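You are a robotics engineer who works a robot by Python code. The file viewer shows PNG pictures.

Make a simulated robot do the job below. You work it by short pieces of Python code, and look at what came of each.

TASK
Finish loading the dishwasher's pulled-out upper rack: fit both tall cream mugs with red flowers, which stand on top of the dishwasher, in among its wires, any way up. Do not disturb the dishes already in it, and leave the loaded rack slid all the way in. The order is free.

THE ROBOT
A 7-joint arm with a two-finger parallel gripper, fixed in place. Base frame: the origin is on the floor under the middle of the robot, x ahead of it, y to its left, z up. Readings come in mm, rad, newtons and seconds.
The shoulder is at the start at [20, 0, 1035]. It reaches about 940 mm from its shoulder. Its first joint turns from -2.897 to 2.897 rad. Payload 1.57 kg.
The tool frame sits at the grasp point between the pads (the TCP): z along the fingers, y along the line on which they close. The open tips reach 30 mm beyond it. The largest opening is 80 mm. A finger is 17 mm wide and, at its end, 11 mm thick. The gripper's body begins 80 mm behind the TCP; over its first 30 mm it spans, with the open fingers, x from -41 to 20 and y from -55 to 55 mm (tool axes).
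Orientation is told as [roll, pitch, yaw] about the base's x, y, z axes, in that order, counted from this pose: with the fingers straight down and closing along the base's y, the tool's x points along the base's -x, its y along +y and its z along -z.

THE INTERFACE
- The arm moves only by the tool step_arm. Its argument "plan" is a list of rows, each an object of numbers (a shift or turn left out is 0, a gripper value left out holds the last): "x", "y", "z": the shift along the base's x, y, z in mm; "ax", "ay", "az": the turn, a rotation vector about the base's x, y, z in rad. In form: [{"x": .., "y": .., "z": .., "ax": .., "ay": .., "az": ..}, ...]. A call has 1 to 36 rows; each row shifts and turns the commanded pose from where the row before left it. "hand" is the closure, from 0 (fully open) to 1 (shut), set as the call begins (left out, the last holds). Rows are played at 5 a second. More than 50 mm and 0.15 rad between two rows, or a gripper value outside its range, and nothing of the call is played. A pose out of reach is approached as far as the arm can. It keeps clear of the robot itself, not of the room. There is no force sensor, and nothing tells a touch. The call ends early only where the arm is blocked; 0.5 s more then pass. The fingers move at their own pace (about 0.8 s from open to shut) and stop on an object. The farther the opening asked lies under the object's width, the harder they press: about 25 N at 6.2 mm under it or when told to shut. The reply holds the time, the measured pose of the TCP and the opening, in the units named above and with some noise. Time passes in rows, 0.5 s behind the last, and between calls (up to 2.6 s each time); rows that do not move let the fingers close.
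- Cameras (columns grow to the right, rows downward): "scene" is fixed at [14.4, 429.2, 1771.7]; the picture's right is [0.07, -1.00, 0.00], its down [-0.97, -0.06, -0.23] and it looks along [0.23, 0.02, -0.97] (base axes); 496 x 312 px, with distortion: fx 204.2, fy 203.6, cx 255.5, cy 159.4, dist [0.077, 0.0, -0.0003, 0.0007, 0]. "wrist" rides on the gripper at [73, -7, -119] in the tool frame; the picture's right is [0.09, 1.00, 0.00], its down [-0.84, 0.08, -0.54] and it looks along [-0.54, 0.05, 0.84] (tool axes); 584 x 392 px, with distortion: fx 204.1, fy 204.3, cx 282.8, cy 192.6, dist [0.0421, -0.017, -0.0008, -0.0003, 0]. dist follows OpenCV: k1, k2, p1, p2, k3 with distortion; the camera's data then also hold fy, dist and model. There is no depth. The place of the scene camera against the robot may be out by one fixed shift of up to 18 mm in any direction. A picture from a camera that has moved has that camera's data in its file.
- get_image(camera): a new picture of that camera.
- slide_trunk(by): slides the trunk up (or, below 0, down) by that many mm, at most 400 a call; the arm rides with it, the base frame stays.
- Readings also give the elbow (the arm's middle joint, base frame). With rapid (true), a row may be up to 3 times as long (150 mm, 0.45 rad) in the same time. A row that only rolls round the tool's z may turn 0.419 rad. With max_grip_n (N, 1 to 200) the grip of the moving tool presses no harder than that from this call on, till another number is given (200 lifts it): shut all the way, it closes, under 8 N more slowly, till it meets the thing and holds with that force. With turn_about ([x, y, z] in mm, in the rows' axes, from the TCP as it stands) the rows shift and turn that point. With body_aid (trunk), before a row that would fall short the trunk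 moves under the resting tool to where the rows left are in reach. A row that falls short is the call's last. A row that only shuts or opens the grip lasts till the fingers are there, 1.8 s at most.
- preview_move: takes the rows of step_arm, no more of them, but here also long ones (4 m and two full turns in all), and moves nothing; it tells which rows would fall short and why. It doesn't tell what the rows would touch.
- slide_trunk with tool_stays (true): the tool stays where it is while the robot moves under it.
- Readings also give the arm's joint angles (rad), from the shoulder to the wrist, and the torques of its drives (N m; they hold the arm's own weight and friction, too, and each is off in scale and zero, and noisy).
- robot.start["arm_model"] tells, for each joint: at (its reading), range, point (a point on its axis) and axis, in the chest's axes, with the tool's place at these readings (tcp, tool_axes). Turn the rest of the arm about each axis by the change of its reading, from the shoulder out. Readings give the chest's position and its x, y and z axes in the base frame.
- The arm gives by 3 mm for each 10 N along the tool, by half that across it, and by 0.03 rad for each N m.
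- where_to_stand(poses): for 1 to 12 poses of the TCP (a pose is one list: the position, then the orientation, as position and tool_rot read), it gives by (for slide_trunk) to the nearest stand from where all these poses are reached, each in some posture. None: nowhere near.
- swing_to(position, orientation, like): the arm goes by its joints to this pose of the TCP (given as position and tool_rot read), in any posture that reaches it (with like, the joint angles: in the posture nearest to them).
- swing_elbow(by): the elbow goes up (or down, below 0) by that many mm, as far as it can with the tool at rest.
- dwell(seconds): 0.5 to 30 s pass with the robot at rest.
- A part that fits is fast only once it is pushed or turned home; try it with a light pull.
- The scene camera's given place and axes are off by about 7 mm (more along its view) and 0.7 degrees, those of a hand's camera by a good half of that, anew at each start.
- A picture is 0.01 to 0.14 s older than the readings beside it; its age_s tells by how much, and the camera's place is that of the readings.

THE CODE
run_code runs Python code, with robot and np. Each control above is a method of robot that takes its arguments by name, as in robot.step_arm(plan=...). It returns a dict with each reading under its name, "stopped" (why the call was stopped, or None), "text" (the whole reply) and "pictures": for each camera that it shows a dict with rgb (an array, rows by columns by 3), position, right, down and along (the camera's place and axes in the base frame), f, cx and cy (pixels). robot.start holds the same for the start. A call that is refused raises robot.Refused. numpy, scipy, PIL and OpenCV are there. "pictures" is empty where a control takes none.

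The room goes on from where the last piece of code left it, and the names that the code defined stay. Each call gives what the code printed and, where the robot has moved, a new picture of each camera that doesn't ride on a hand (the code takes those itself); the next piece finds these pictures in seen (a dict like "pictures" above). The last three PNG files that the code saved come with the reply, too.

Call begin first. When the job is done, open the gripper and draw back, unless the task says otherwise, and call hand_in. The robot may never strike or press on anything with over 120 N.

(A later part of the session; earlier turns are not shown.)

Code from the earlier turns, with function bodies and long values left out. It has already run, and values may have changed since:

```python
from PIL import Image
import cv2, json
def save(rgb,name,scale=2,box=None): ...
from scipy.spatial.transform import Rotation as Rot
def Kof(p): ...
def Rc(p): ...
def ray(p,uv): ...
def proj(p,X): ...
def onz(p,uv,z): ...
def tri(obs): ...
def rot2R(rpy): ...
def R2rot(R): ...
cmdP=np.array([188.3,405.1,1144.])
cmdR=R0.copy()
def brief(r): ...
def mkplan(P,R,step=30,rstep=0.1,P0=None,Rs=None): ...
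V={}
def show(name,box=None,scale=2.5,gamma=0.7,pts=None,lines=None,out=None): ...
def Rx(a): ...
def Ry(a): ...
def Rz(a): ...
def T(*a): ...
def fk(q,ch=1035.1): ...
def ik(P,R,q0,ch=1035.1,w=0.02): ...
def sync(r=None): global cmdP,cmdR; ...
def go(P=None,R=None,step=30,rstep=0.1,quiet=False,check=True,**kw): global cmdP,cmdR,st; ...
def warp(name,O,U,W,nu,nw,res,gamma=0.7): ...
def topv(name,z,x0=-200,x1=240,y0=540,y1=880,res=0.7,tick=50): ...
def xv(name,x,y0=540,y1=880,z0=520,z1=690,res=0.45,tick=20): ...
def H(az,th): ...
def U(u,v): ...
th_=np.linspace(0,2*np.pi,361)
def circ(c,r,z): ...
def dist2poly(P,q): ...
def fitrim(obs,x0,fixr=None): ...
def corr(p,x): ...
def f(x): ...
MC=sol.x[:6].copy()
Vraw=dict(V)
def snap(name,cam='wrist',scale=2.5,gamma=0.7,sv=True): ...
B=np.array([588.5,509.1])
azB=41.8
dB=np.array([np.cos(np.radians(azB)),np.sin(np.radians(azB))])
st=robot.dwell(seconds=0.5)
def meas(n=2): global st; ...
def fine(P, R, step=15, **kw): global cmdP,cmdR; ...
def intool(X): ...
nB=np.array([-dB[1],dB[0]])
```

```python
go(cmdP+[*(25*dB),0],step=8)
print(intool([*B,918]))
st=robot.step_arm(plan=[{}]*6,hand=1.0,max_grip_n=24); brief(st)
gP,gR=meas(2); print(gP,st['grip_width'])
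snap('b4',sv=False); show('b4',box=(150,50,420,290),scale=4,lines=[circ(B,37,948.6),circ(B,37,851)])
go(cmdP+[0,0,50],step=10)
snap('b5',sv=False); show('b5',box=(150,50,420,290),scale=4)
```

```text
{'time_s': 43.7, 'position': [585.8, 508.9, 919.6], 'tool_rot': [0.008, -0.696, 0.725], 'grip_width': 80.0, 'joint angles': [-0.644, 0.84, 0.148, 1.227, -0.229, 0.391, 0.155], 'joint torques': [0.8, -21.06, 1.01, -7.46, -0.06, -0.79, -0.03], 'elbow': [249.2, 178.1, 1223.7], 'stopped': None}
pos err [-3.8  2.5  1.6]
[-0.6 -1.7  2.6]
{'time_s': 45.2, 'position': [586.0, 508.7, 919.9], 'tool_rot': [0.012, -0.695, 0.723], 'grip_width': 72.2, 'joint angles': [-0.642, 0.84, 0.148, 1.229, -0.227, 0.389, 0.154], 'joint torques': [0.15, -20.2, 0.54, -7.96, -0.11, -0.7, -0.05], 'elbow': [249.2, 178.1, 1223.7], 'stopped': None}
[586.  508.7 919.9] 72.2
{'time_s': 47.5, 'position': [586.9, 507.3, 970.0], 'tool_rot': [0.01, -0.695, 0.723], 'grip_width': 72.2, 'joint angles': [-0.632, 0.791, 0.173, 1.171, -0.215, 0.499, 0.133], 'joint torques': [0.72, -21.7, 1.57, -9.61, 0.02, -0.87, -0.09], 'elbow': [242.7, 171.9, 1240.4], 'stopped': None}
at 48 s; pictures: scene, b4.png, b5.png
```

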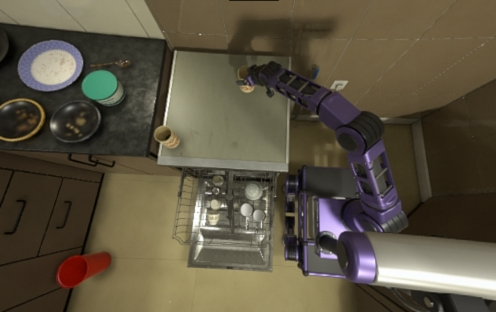

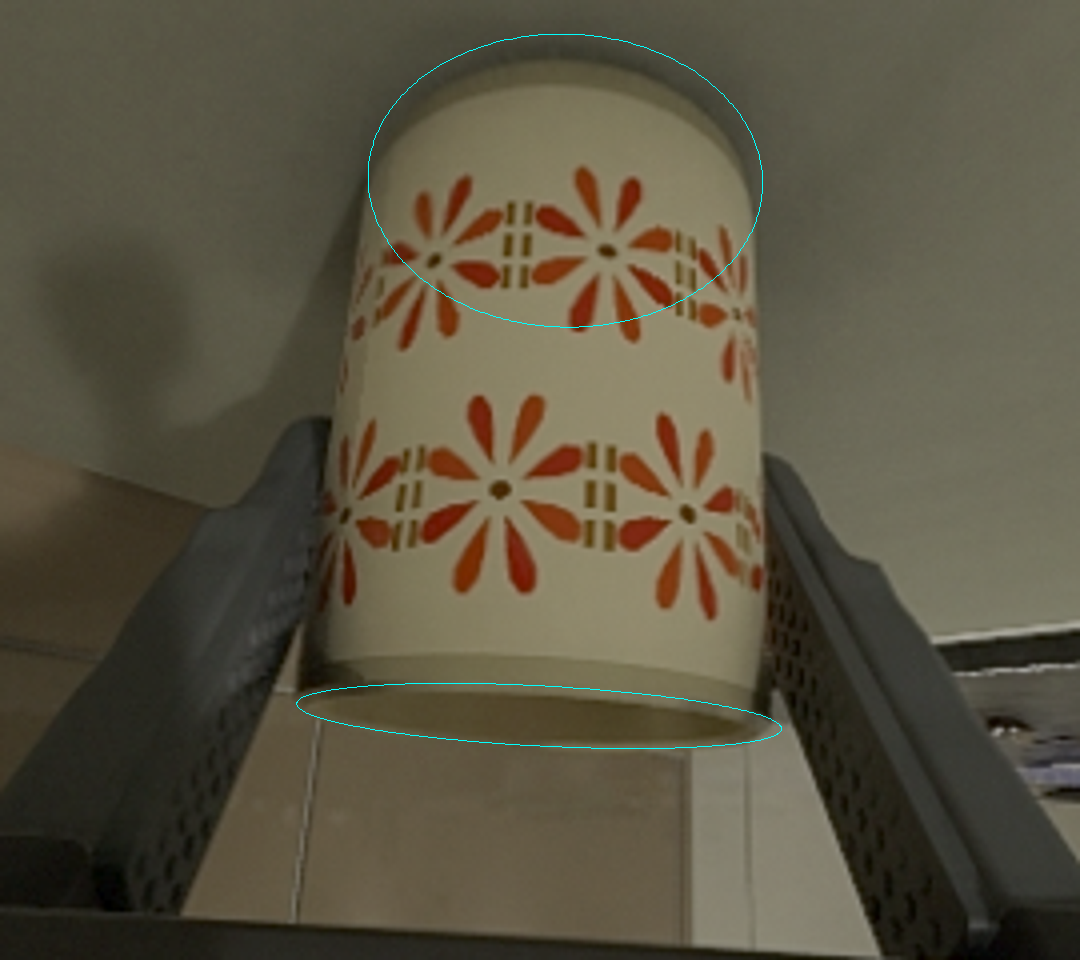

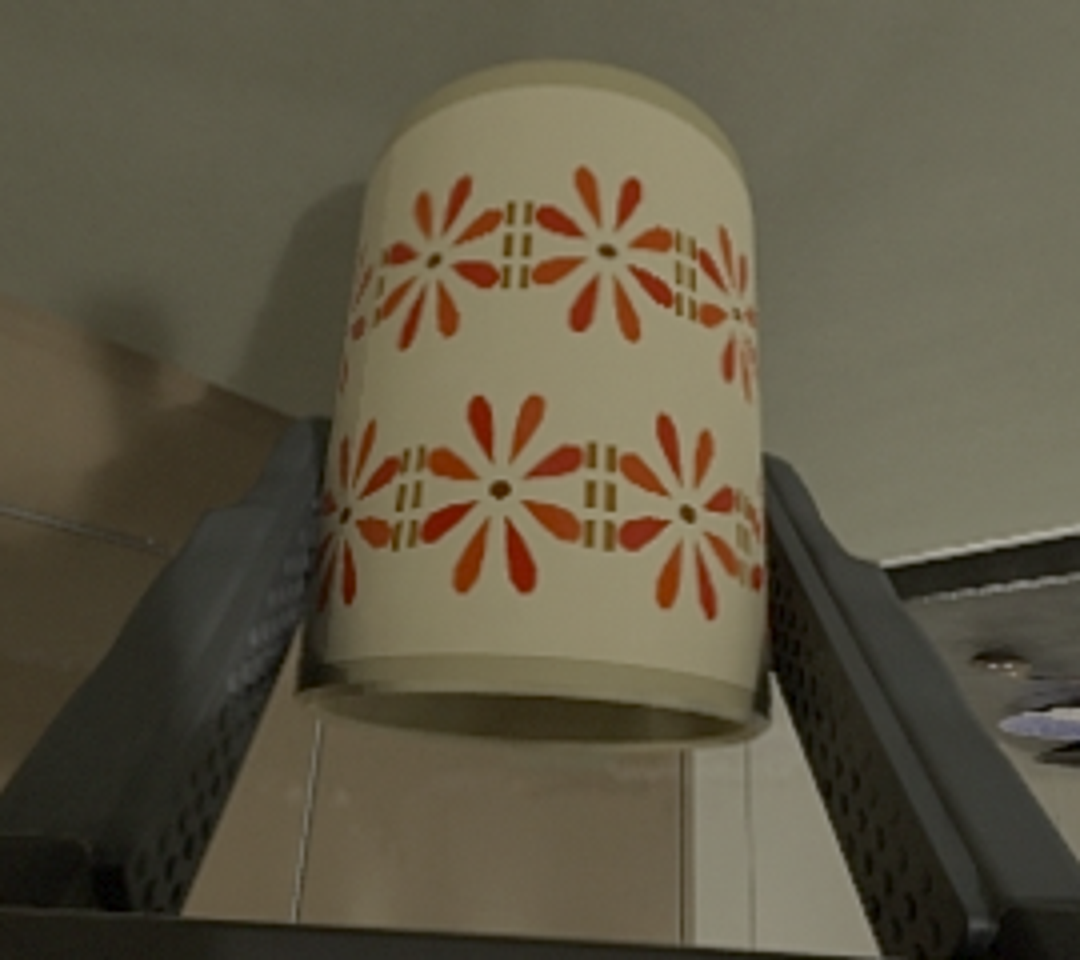

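```python
mugB_t=gR.T@(np.array([B[0]-0.7,B[1]+0.8,851])-gP); mugB_ax=gR.T@np.array([0,0,1.]); print(mugB_t,mugB_ax)
go([560,490,1040],H(azB,50),step=20,quiet=True)
go([330,640,1040],H(64,52),step=25,quiet=True)
go([-20,720,1020],H(90,55),step=25)
go([-40,760,850],H(90,55),step=20)
snap('b6')
ims=[topv(n,555,x0=-180,x1=180,y0=620,y1=880,res=0.55) for n in ['w5','w7','w8','m1','m2','b6']]
Image.fromarray(np.vstack([np.hstack(ims[:3]),np.hstack(ims[3:])])).save('top.png')
```

```text
[42.47611993 -0.83405078 54.28603499] [-0.64038544  0.00768041 -0.7680153 ]
pos err [-4.4  1.8  3.7]
{'time_s': 54.9, 'position': [-21.1, 720.0, 1022.5], 'tool_rot': [0.005, -0.609, 1.568], 'grip_width': 72.2, 'joint angles': [-1.436, 0.677, 0.347, 1.216, -0.405, 0.691, 0.312], 'joint torques': [0.89, -19.95, 2.18, -9.52, -0.11, -0.77, -0.15], 'elbow': [39.9, 252.4, 1268.7], 'stopped': None}
{'time_s': 57.1, 'position': [-41.3, 759.2, 851.9], 'tool_rot': [0.005, -0.609, 1.566], 'grip_width': 72.2, 'joint angles': [-1.55, 0.974, 0.22, 1.155, -0.49, 0.449, 0.433], 'joint torques': [1.1, -22.68, 2.04, -8.29, -0.18, -0.67, -0.08], 'elbow': [19.9, 316.2, 1183.3], 'stopped': None}
at 57 s; pictures: scene, b6.png, top.png
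```

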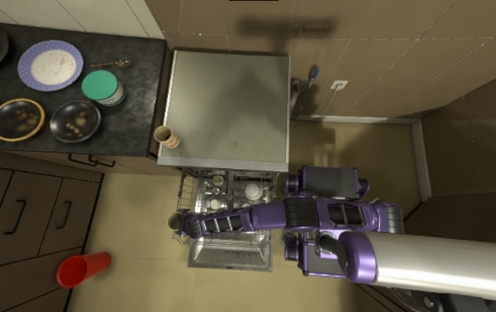

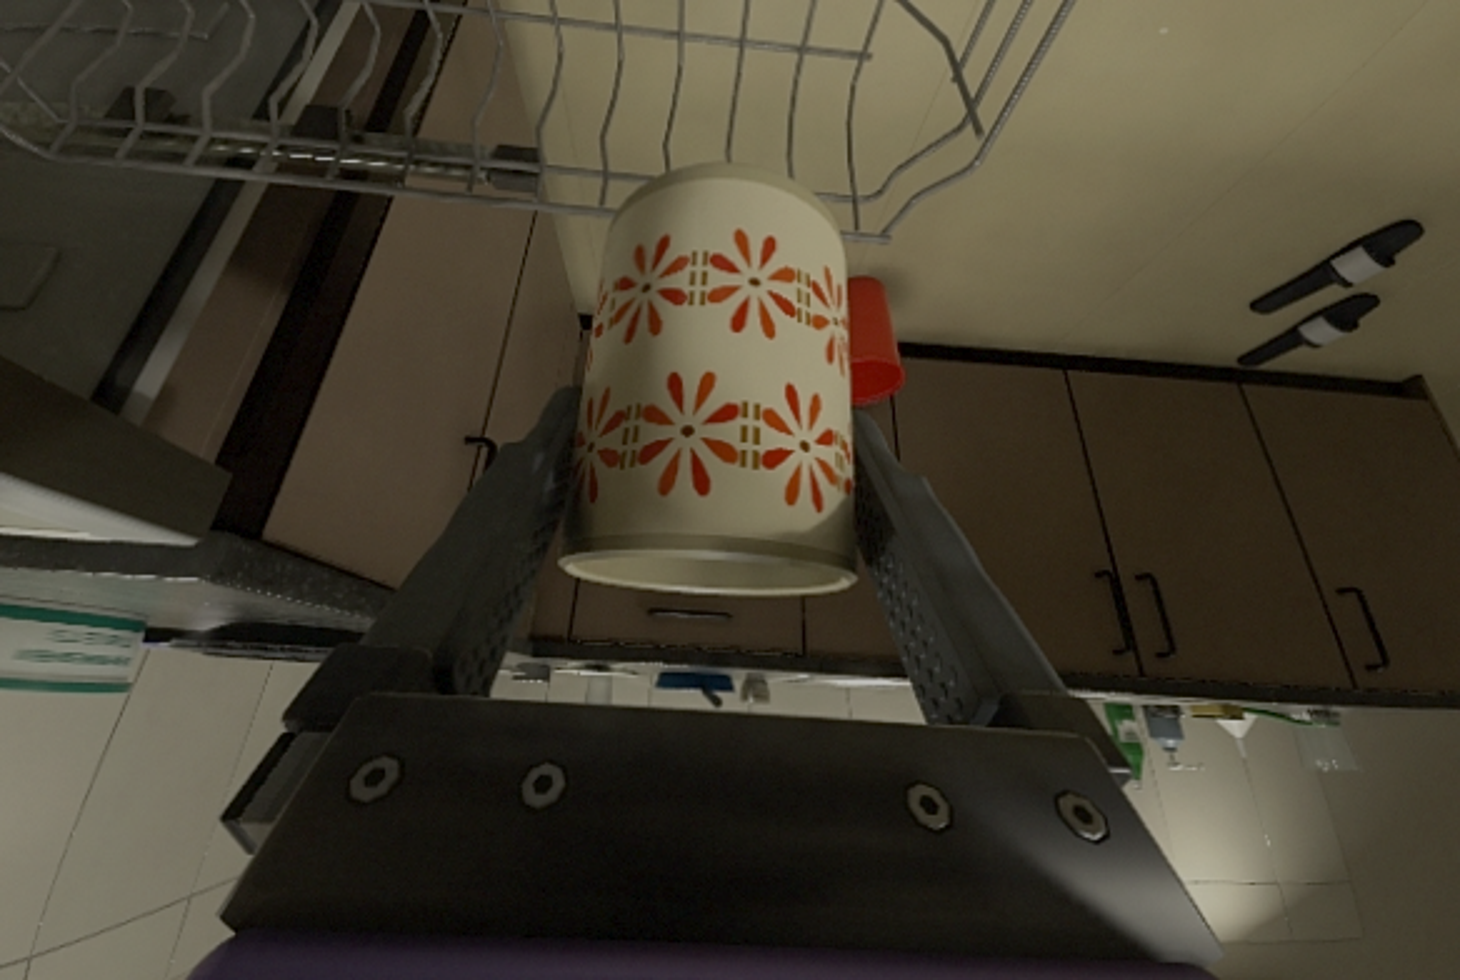

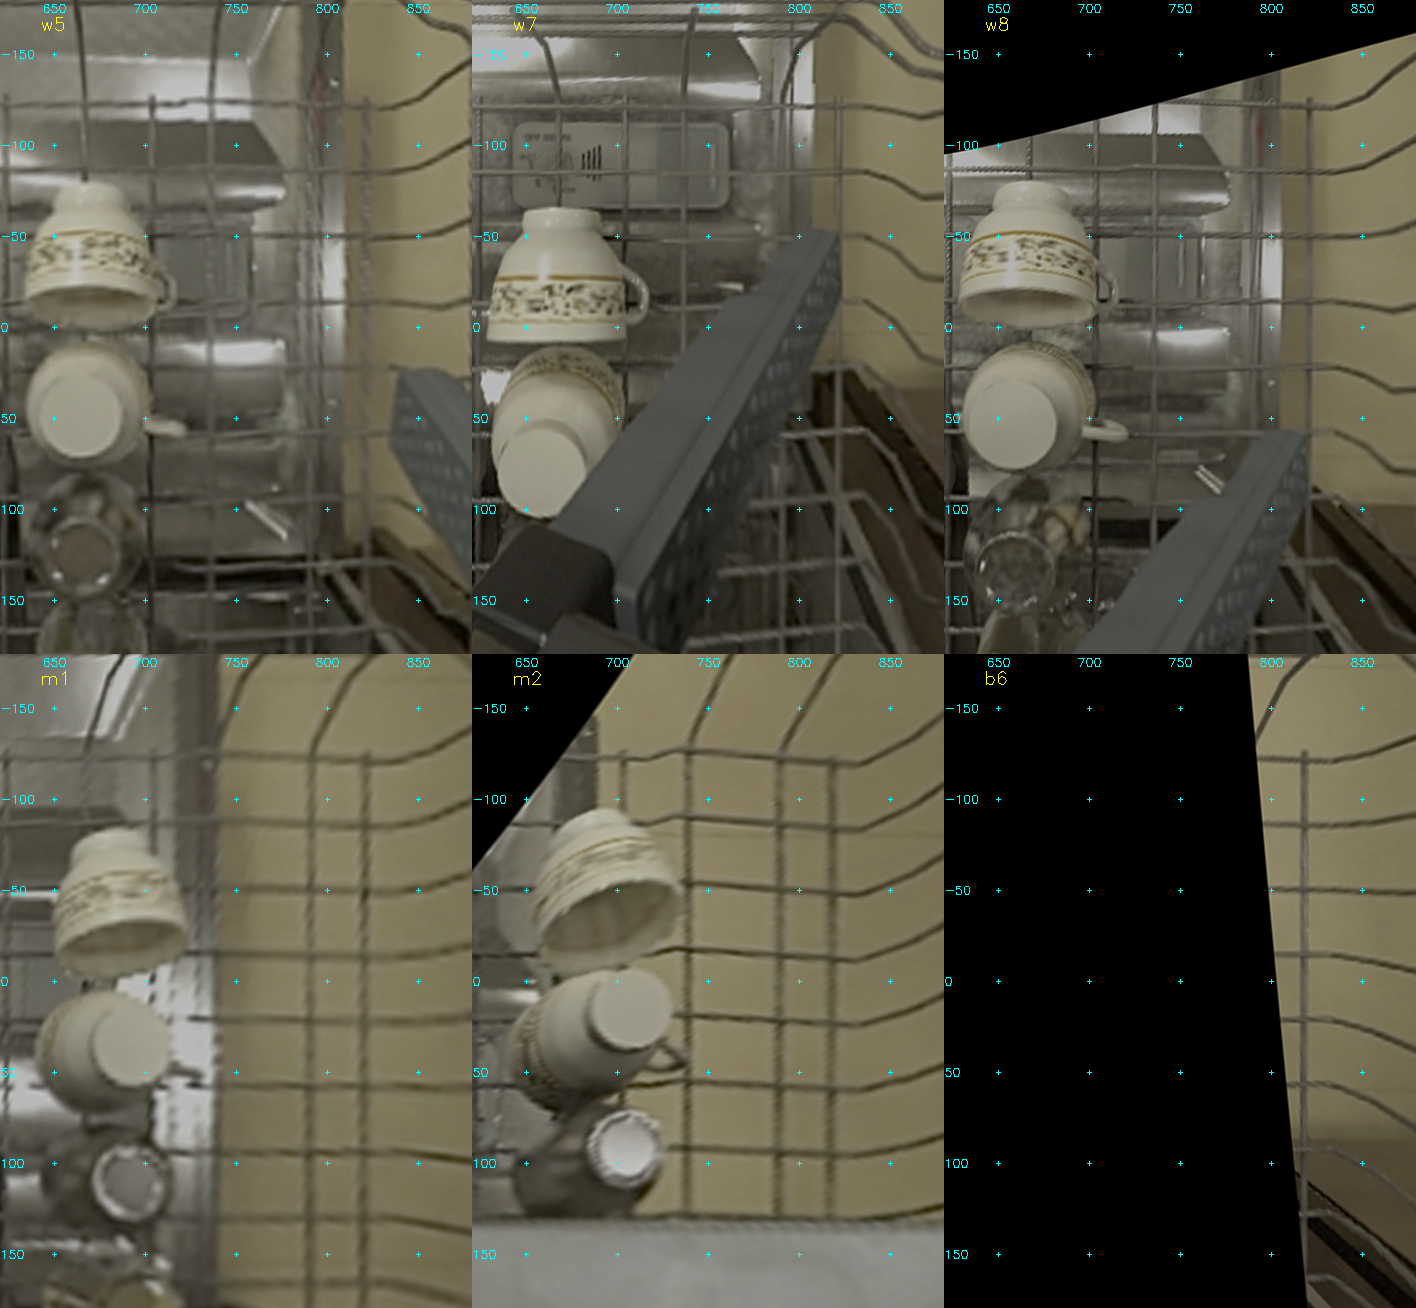

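```python
go([-68,680,770],H(90,62),step=20); st=robot.dwell(seconds=.5)
snap('b7')
go([20,700,760],H(90,62),step=20); st=robot.dwell(seconds=.5)
snap('b8',sv=False)
show('b7',box=(170,0,420,120),scale=6,out='z1')
show('b8',box=(170,0,420,120),scale=6,out='z2')
```

```text
{'time_s': 58.7, 'position': [-71.3, 680.0, 773.2], 'tool_rot': [0.006, -0.48, 1.569], 'grip_width': 72.2, 'joint angles': [-1.648, 0.941, 0.124, 1.428, -0.497, 0.33, 0.564], 'joint torques': [0.99, -21.2, 0.92, -7.79, -0.07, -0.63, -0.11], 'elbow': [-6.9, 311.2, 1194.1], 'stopped': None}
pos err [-3.3  0.   3.2]
{'time_s': 60.6, 'position': [18.5, 700.4, 763.2], 'tool_rot': [0.006, -0.48, 1.569], 'grip_width': 72.2, 'joint angles': [-1.429, 1.0, 0.232, 1.36, -0.497, 0.344, 0.372], 'joint torques': [0.51, -21.86, 1.73, -7.65, -0.24, -0.73, -0.04], 'elbow': [58.0, 321.6, 1178.0], 'stopped': None}
at 61 s; pictures: scene, b7.png, z1.png, z2.png
```

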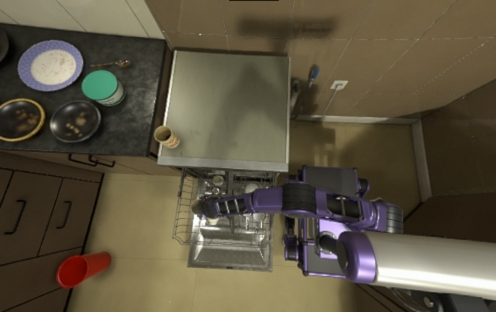

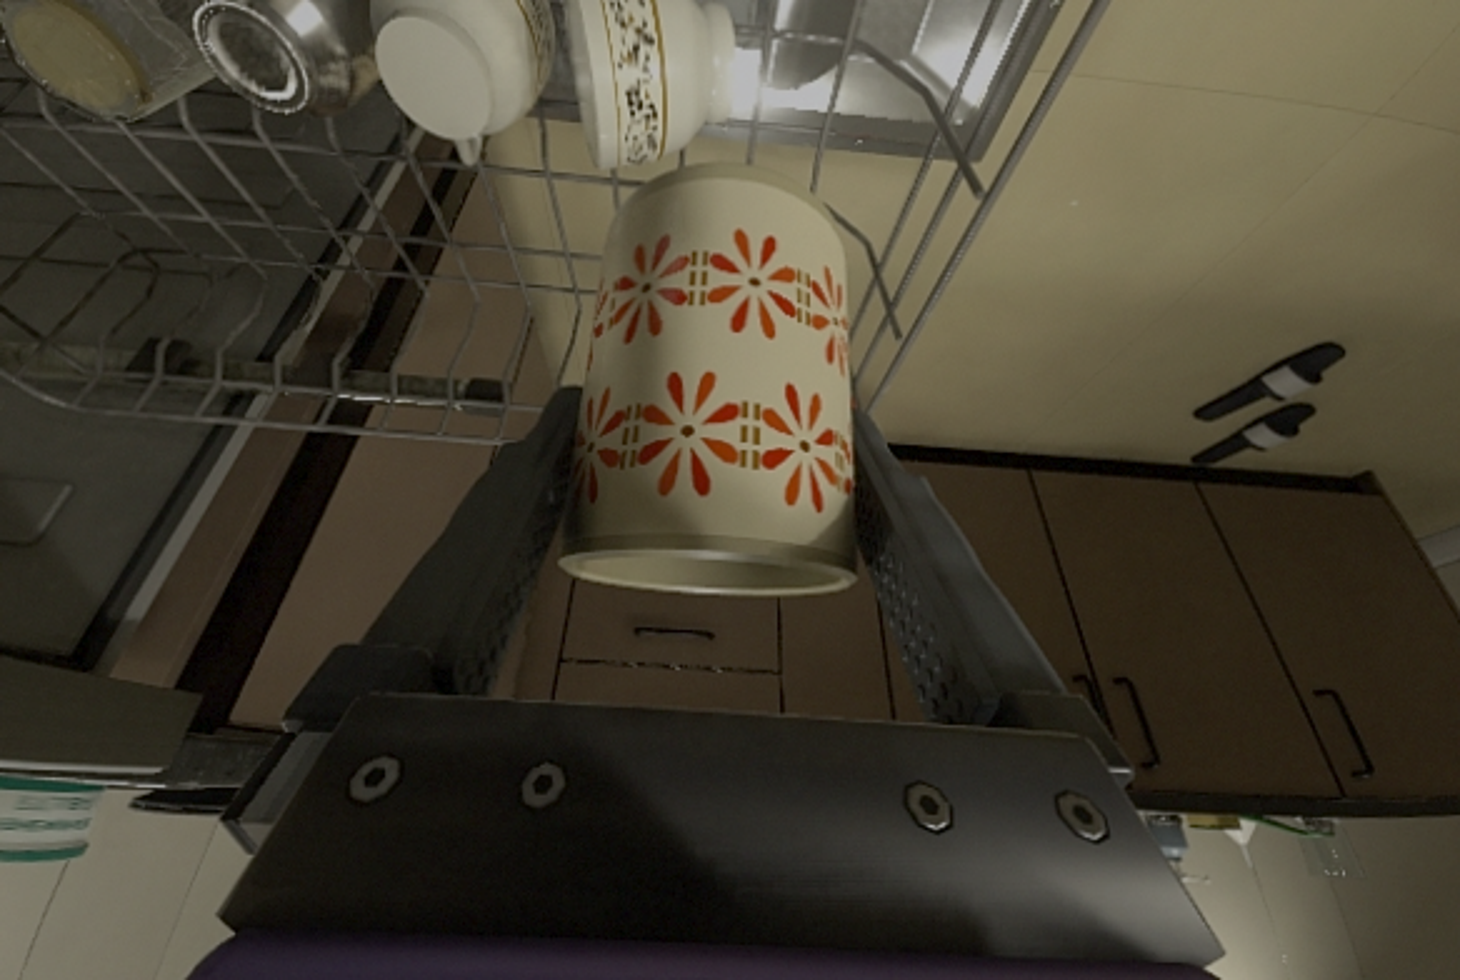

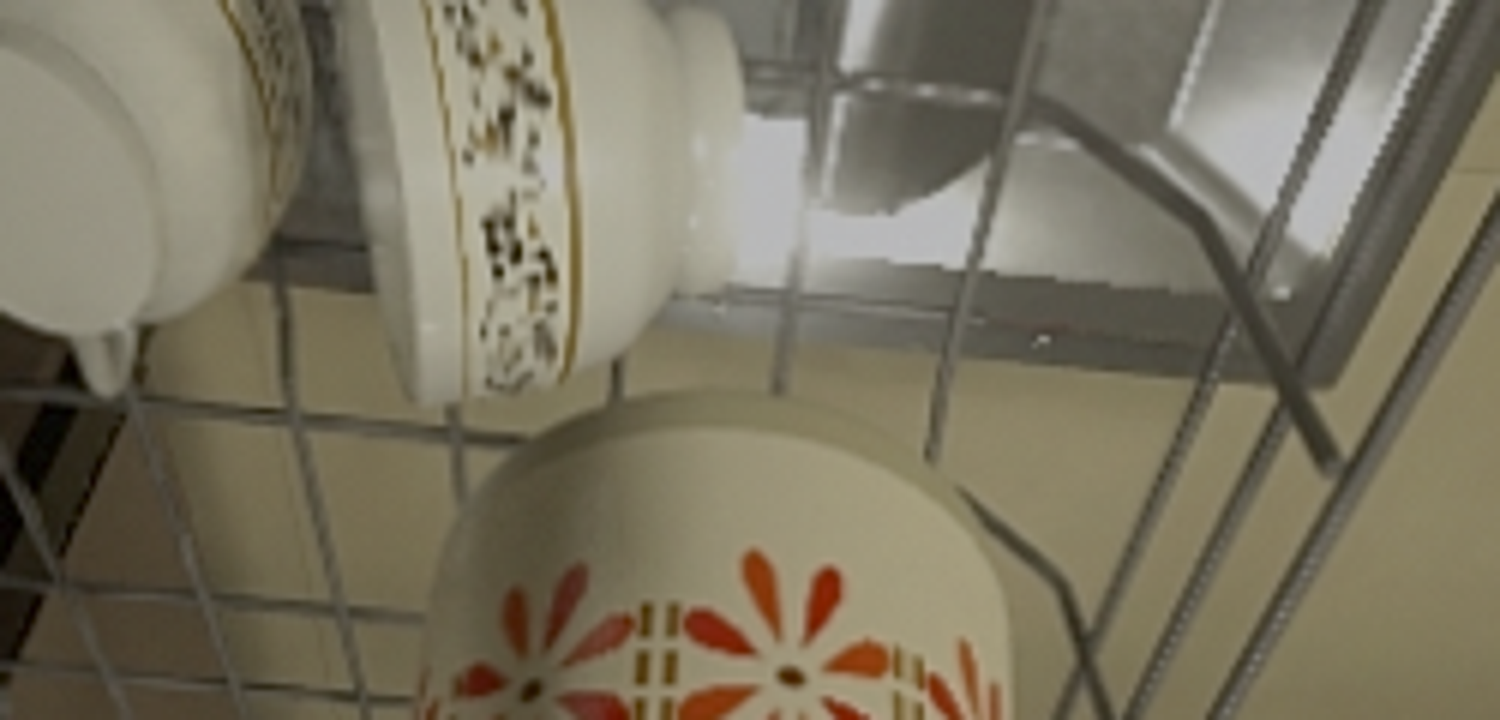

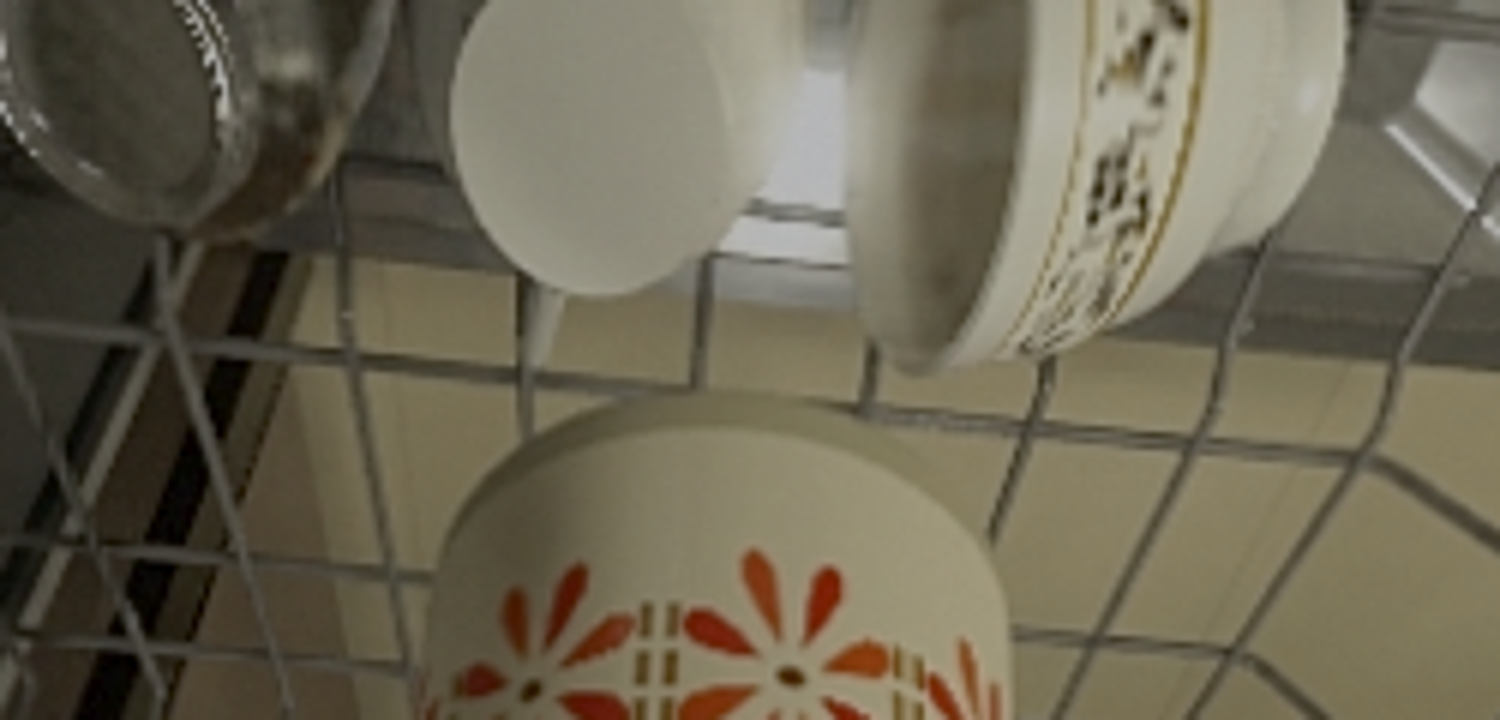

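```python
ims=[xv(n,x,y0=680,y1=880,z0=520,z1=690,res=0.4,tick=10 if False else 20) for n,x in [('b7',93.5),('b7',130),('b8',-122.5),('b8',-86),('m2',-122.5),('m2',-50)]]
Image.fromarray(np.vstack([np.hstack(ims[:3]),np.hstack(ims[3:])])).save('prof.png')
ims=[topv(n,556,x0=-180,x1=180,y0=660,y1=880,res=0.45) for n in ['b7','b8']]
Image.fromarray(np.hstack(ims)).save('top.png')
```

```text
at 61 s; pictures: prof.png, top.png
```

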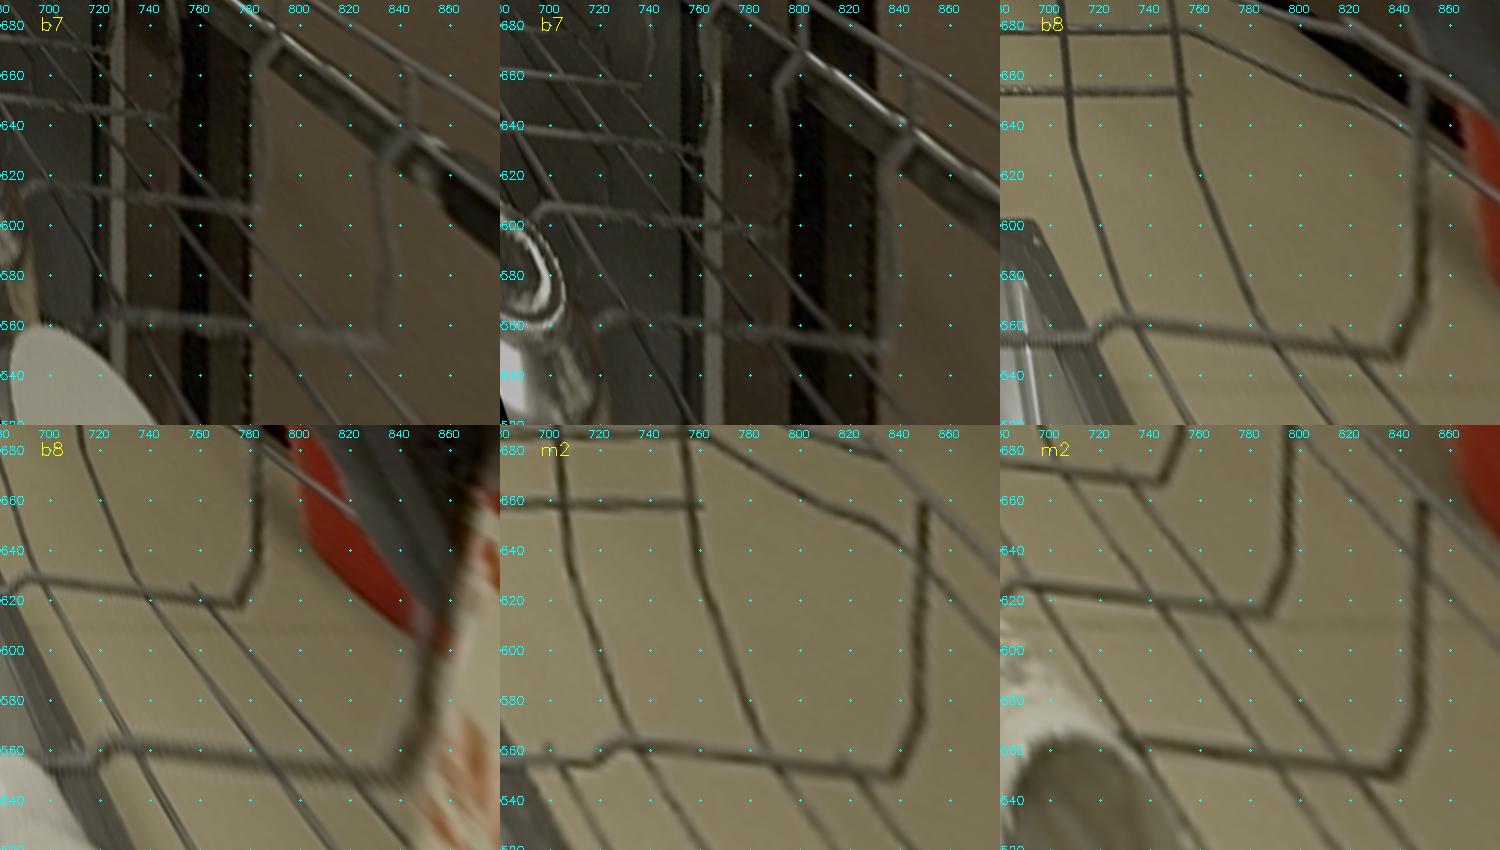

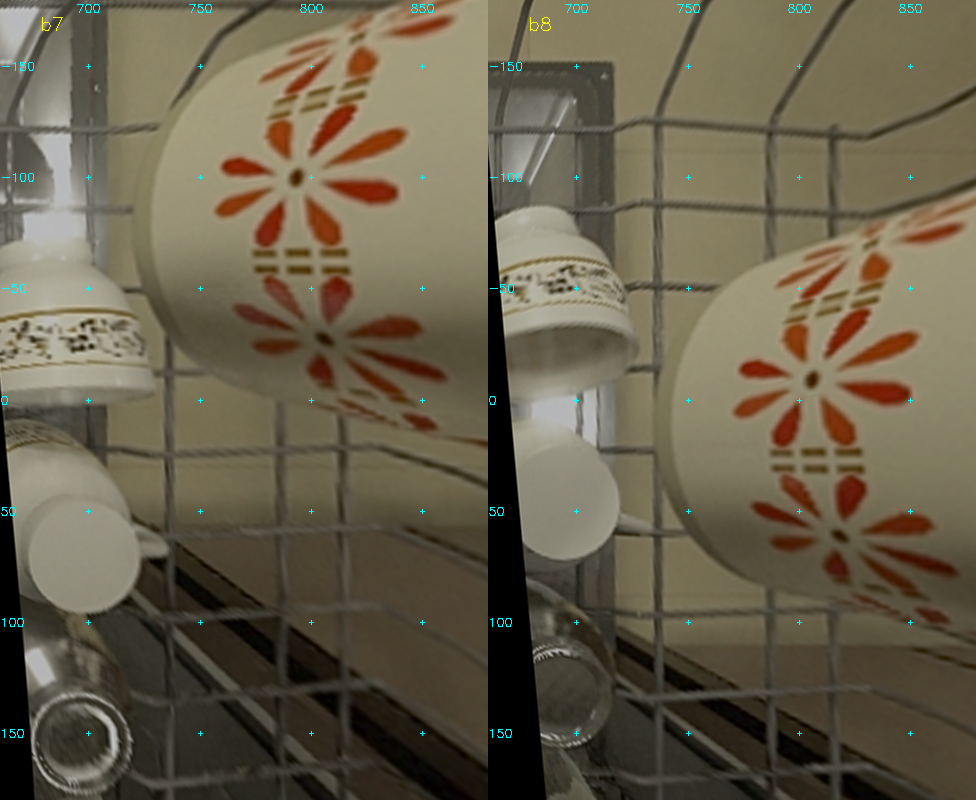

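```python
tilt=np.radians(6.7); axT=np.array([0,np.sin(tilt),np.cos(tilt)])
def placepose(base,mt,max_,th):
    R=H(90,th+6.7); a=R@max_; v=np.cross(a,axT); R=Rot.from_rotvec(v).as_matrix()@R
    return np.array(base)-R@mt,R
baseB=np.array([39.7,778,558.5])
PB,RB=placepose(baseB,mugB_t,mugB_ax,50); print(PB,R2rot(RB))
fine(PB+[0,0,130],RB,step=20)
fine(PB+[0,0,60],RB,step=12)
def circ3(c,r,a):
    u=np.cross(a,[1,0,0.]);u/=np.linalg.norm(u);v=np.cross(a,u)
    return np.array(c)+r*(np.cos(th_)[:,None]*u+np.sin(th_)[:,None]*v)
WX=[-122.5,-86,-50,-14.3,21.7,57.7,93.7,130,166]
wl=[np.linspace([x,727,563],[x,836,550.2],10) for x in WX]
snap('b9',sv=False);show('b9',lines=wl+[circ3(baseB,37,axT)])
fine(PB+[0,0,20],RB,step=8)
snap('b10',sv=False);show('b10',box=(150,0,440,200),scale=5,lines=wl+[circ3(baseB,37,axT)])
```

```text
[ 39.39508879 783.91150206 627.17933585] [ 0.00910613 -0.57806518  1.56491265]
at [ 38.9 783.7 756.4] err [-0.5 -0.2 -0.8] [ 0.007  0.003 -0.003] grip 72.2 q [-1.4, 1.225, 0.311, 0.951, -0.49, 0.433, 0.244] tq [0.48, -24.06, 2.4, -7.94, -0.1, -0.74, -0.08]
at [ 38.9 782.8 686.9] err [-0.5 -1.1 -0.3] [-0.003 -0.004 -0.002] grip 72.2 q [-1.426, 1.365, 0.278, 0.864, -0.499, 0.382, 0.25] tq [0.62, -24.52, 2.22, -7.84, -0.1, -0.87, -0.04]
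at [ 39.5 783.3 644.7] err [ 0.1 -0.6 -2.5] [0.003 0.005 0.   ] grip 72.2 q [-1.428, 1.461, 0.283, 0.787, -0.497, 0.353, 0.232] tq [0.37, -24.51, 1.92, -7.85, -0.15, -0.81, -0.06]
at 70 s; pictures: scene, b9.png, b10.png
```

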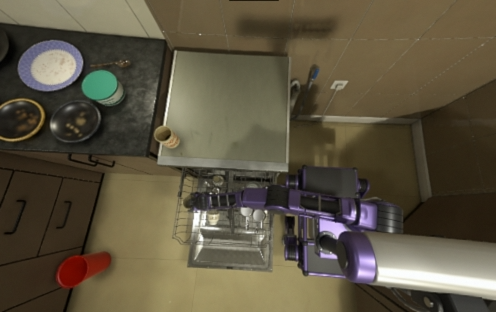

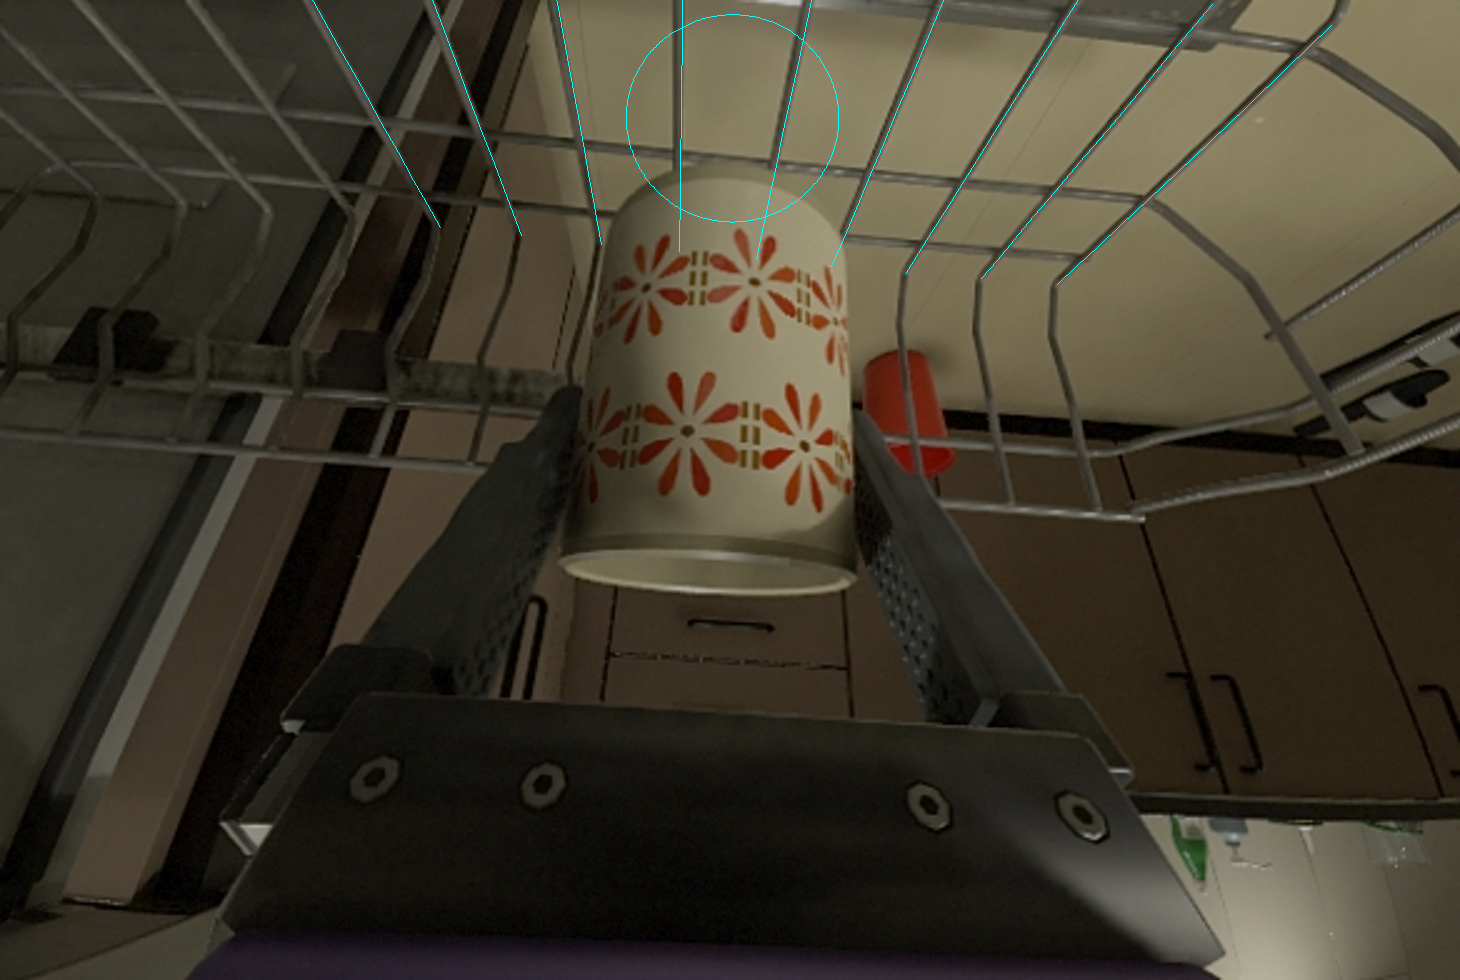

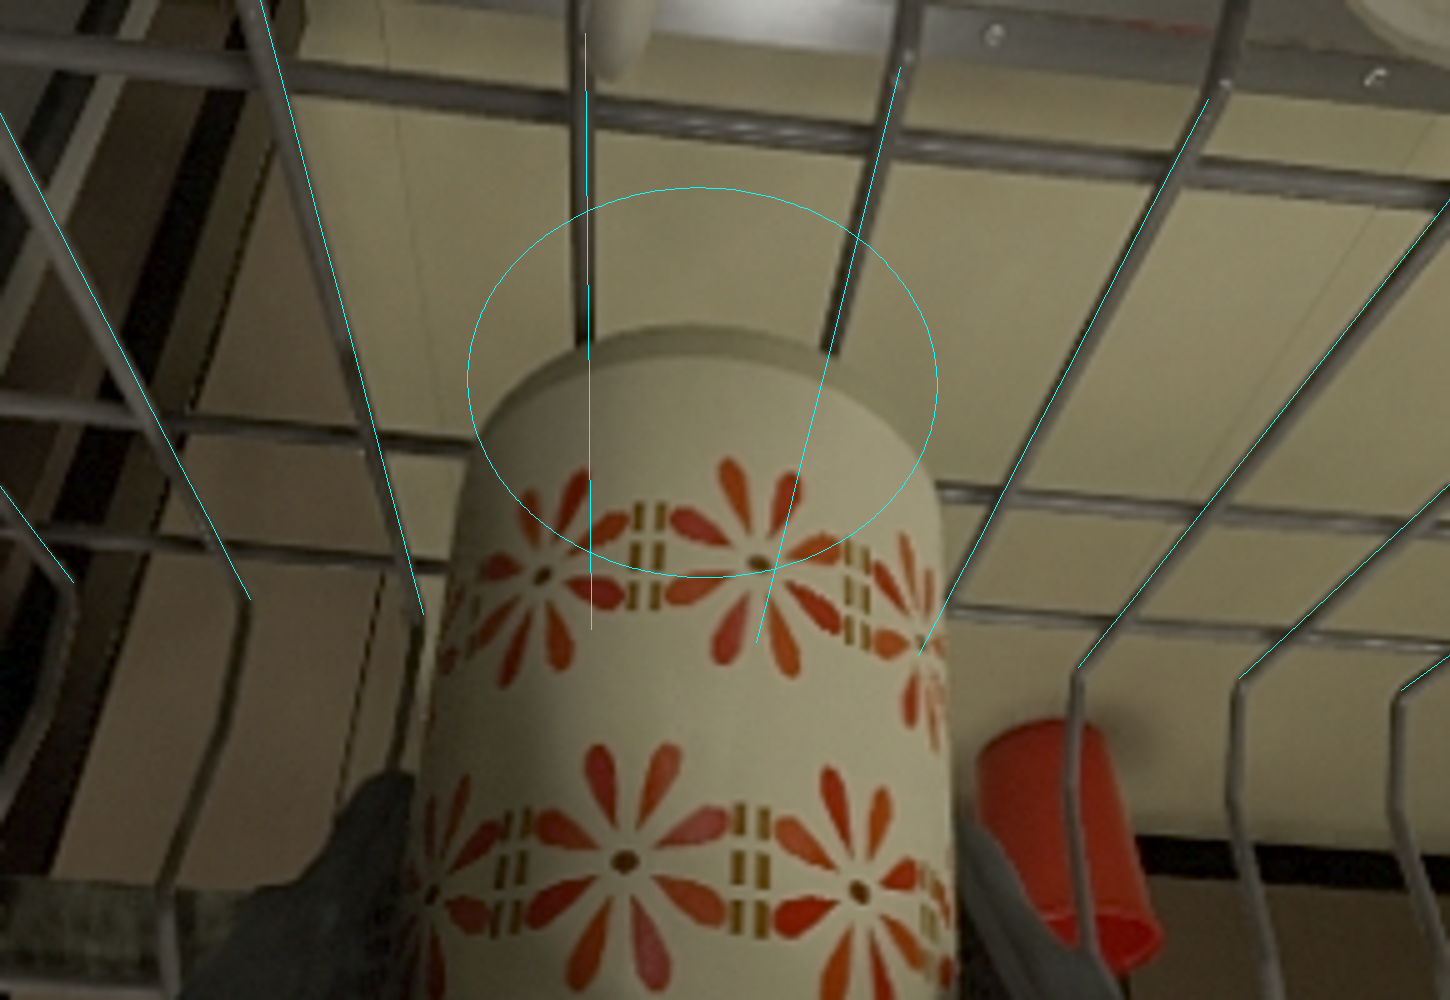

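```python
def tq(n=3):
    global st
    a=[];b=[]
    for i in range(n):
        st=robot.step_arm(plan=[{}]); a.append(st['joint torques']); b.append(st['position'])
    return np.mean(a,0).round(2),np.mean(b,0).round(1)
def probe(dz,name):
    go(cmdP+[0,0,dz],step=3,quiet=True,check=False); t,p=tq(2); snap(name,sv=False); print(name,p,t[[1,3,5]],st['tool_rot'])
for i,dz in enumerate([-8,-3,-2,-2]): probe(dz,'p%d'%i)
def strip(ns,box,scale,out):
    ims=[np.array(Image.fromarray((255*(V[n]['rgb']/255.)**.7).astype(np.uint8)).crop(box).resize((int((box[2]-box[0])*scale),int((box[3]-box[1])*scale)),Image.BICUBIC)) for n in ns]
    if len(ims)%2: ims.append(ims[-1]*0)
    Image.fromarray(np.vstack([np.hstack(ims[i:i+2]) for i in range(0,len(ims),2)])).save(out)
strip(['p0','p1','p2','p3'],(210,10,370,130),4.5,'z.png')
def shift(n1,n2,box):
    a=cv2.cvtColor(V[n1]['rgb'],cv2.COLOR_RGB2GRAY).astype(np.float32)[box[1]:box[3],box[0]:box[2]]
    b=cv2.cvtColor(V[n2]['rgb'],cv2.COLOR_RGB2GRAY).astype(np.float32)[box[1]:box[3],box[0]:box[2]]
    w=np.eye(2,3,dtype=np.float32)
    try: cv2.findTransformECC(a,b,w,cv2.MOTION_TRANSLATION,(3,100,1e-5))
    except Exception as e: return None
    return w[:,2].round(2)
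for a,b in [('p0','p1'),('p1','p2'),('p2','p3')]: print(shift(a,b,(345,60,420,130)),shift(a,b,(250,90,330,190)))
```

```text
p0 [ 41.  783.8 638. ] [-24.64  -7.7   -0.86] [0.015, -0.581, 1.562]
p1 [ 41.8 783.6 634.5] [-24.62  -7.96  -0.88] [0.015, -0.581, 1.562]
p2 [ 40.5 784.8 633.1] [-24.64  -7.62  -0.86] [0.015, -0.581, 1.562]
p3 [ 42.3 783.7 630.8] [-24.78  -7.54  -0.8 ] [0.015, -0.581, 1.562]
[0.8  3.29] [0.02 0.02]
[0.7  1.95] [ 0.02 -0.01]
[0.41 1.43] [ 0. -0.]
at 75 s; pictures: scene, z.png
```

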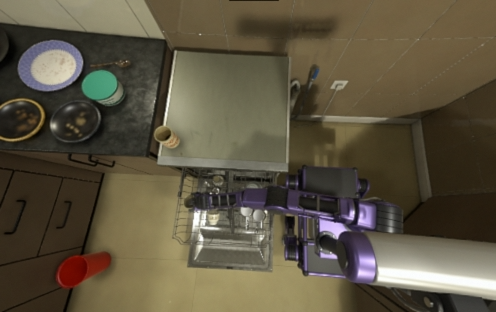

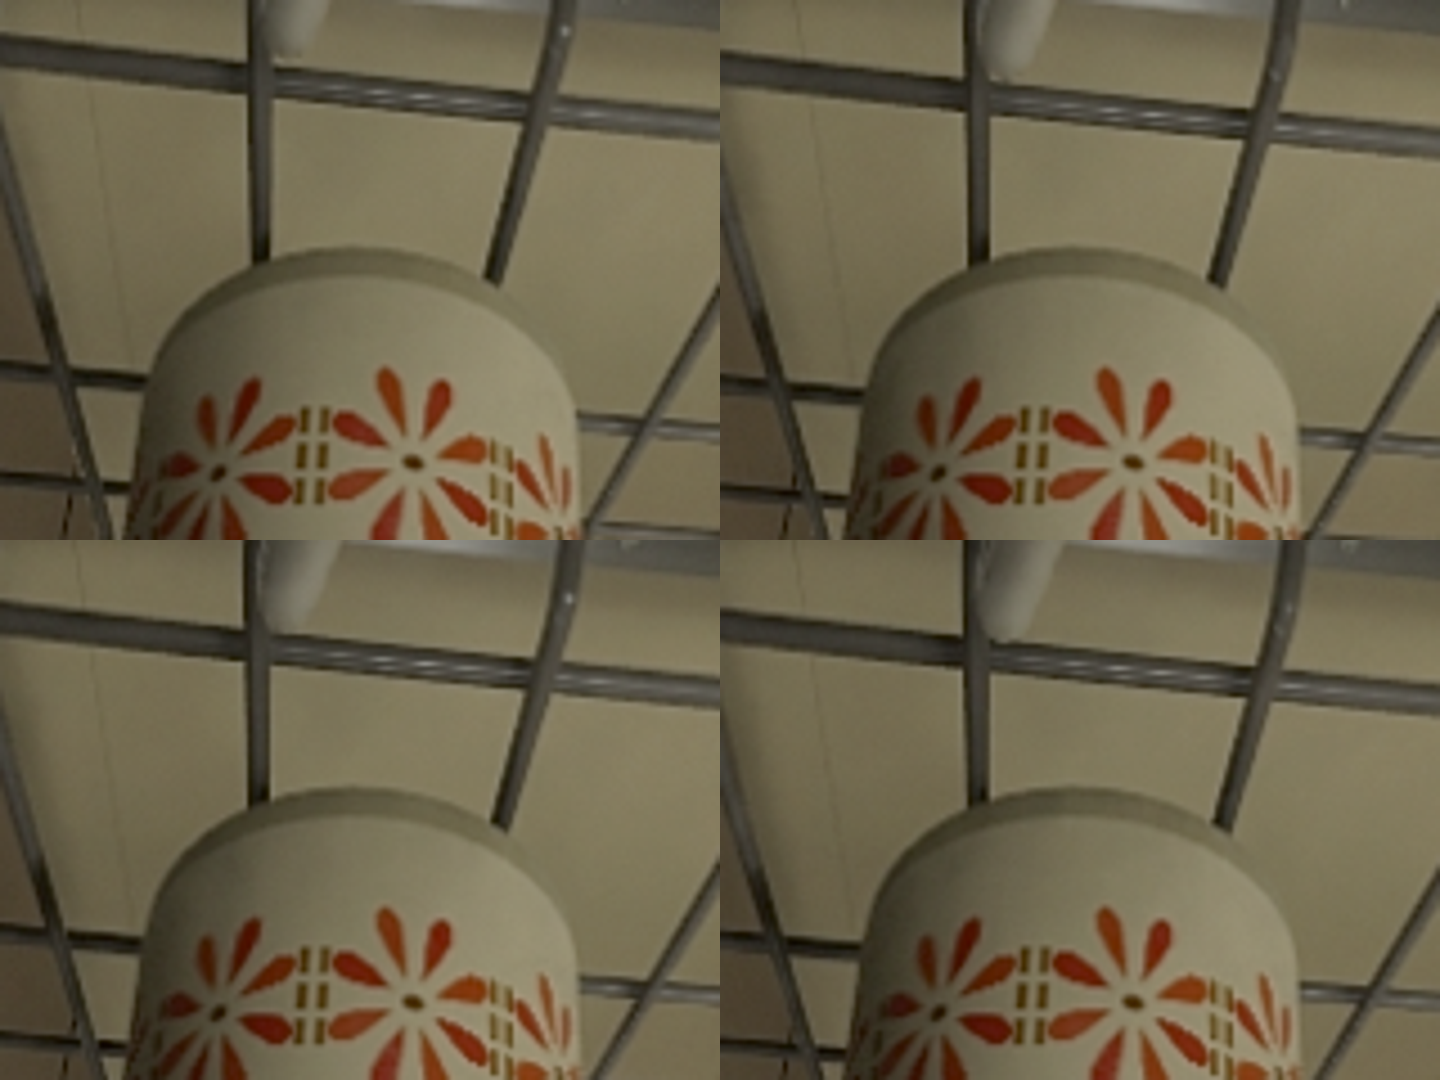

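```python
go(cmdP+[-1,0,0],quiet=True,check=False)
probe(-1.5,'p4'); probe(-1.5,'p5')
for a,b in [('p3','p4'),('p4','p5')]: print(shift(a,b,(345,60,420,130)),shift(a,b,(250,90,330,190)))
print(cmdP)
```

```text
p4 [ 39.  784.7 628.9] [-24.44  -7.9   -0.83] [0.015, -0.581, 1.562]
p5 [ 39.8 785.6 628.9] [-22.01  -6.14  -0.34] [0.015, -0.581, 1.56]
[-2.32  0.8 ] [-0.  0.]
[1.41 0.08] [0.01 0.02]
[ 38.39508879 783.91150206 629.17933585]
at 78 s; pictures: scene
```

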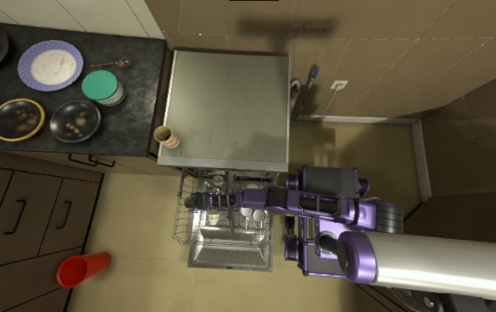

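```python
st=robot.step_arm(plan=[{}]*5,hand=0.0); brief(st)
st=robot.dwell(seconds=1.0)
snap('r0',sv=False)
strip(['p5','r0'],(190,20,390,260),3.6,'z.png')
print(shift('p5','r0',(345,60,420,130)),shift('p5','r0',(250,90,330,190)))
```

```text
{'time_s': 79.1, 'position': [39.3, 785.2, 628.4], 'tool_rot': [0.015, -0.581, 1.56], 'grip_width': 80.3, 'joint angles': [-1.433, 1.52, 0.293, 0.719, -0.496, 0.361, 0.213], 'joint torques': [0.33, -22.65, 1.46, -6.81, -0.09, -0.62, -0.07], 'elbow': [63.4, 357.4, 998.3], 'stopped': None}
[0.33 0.95] [0.3  1.62]
at 80 s; pictures: scene, z.png
```

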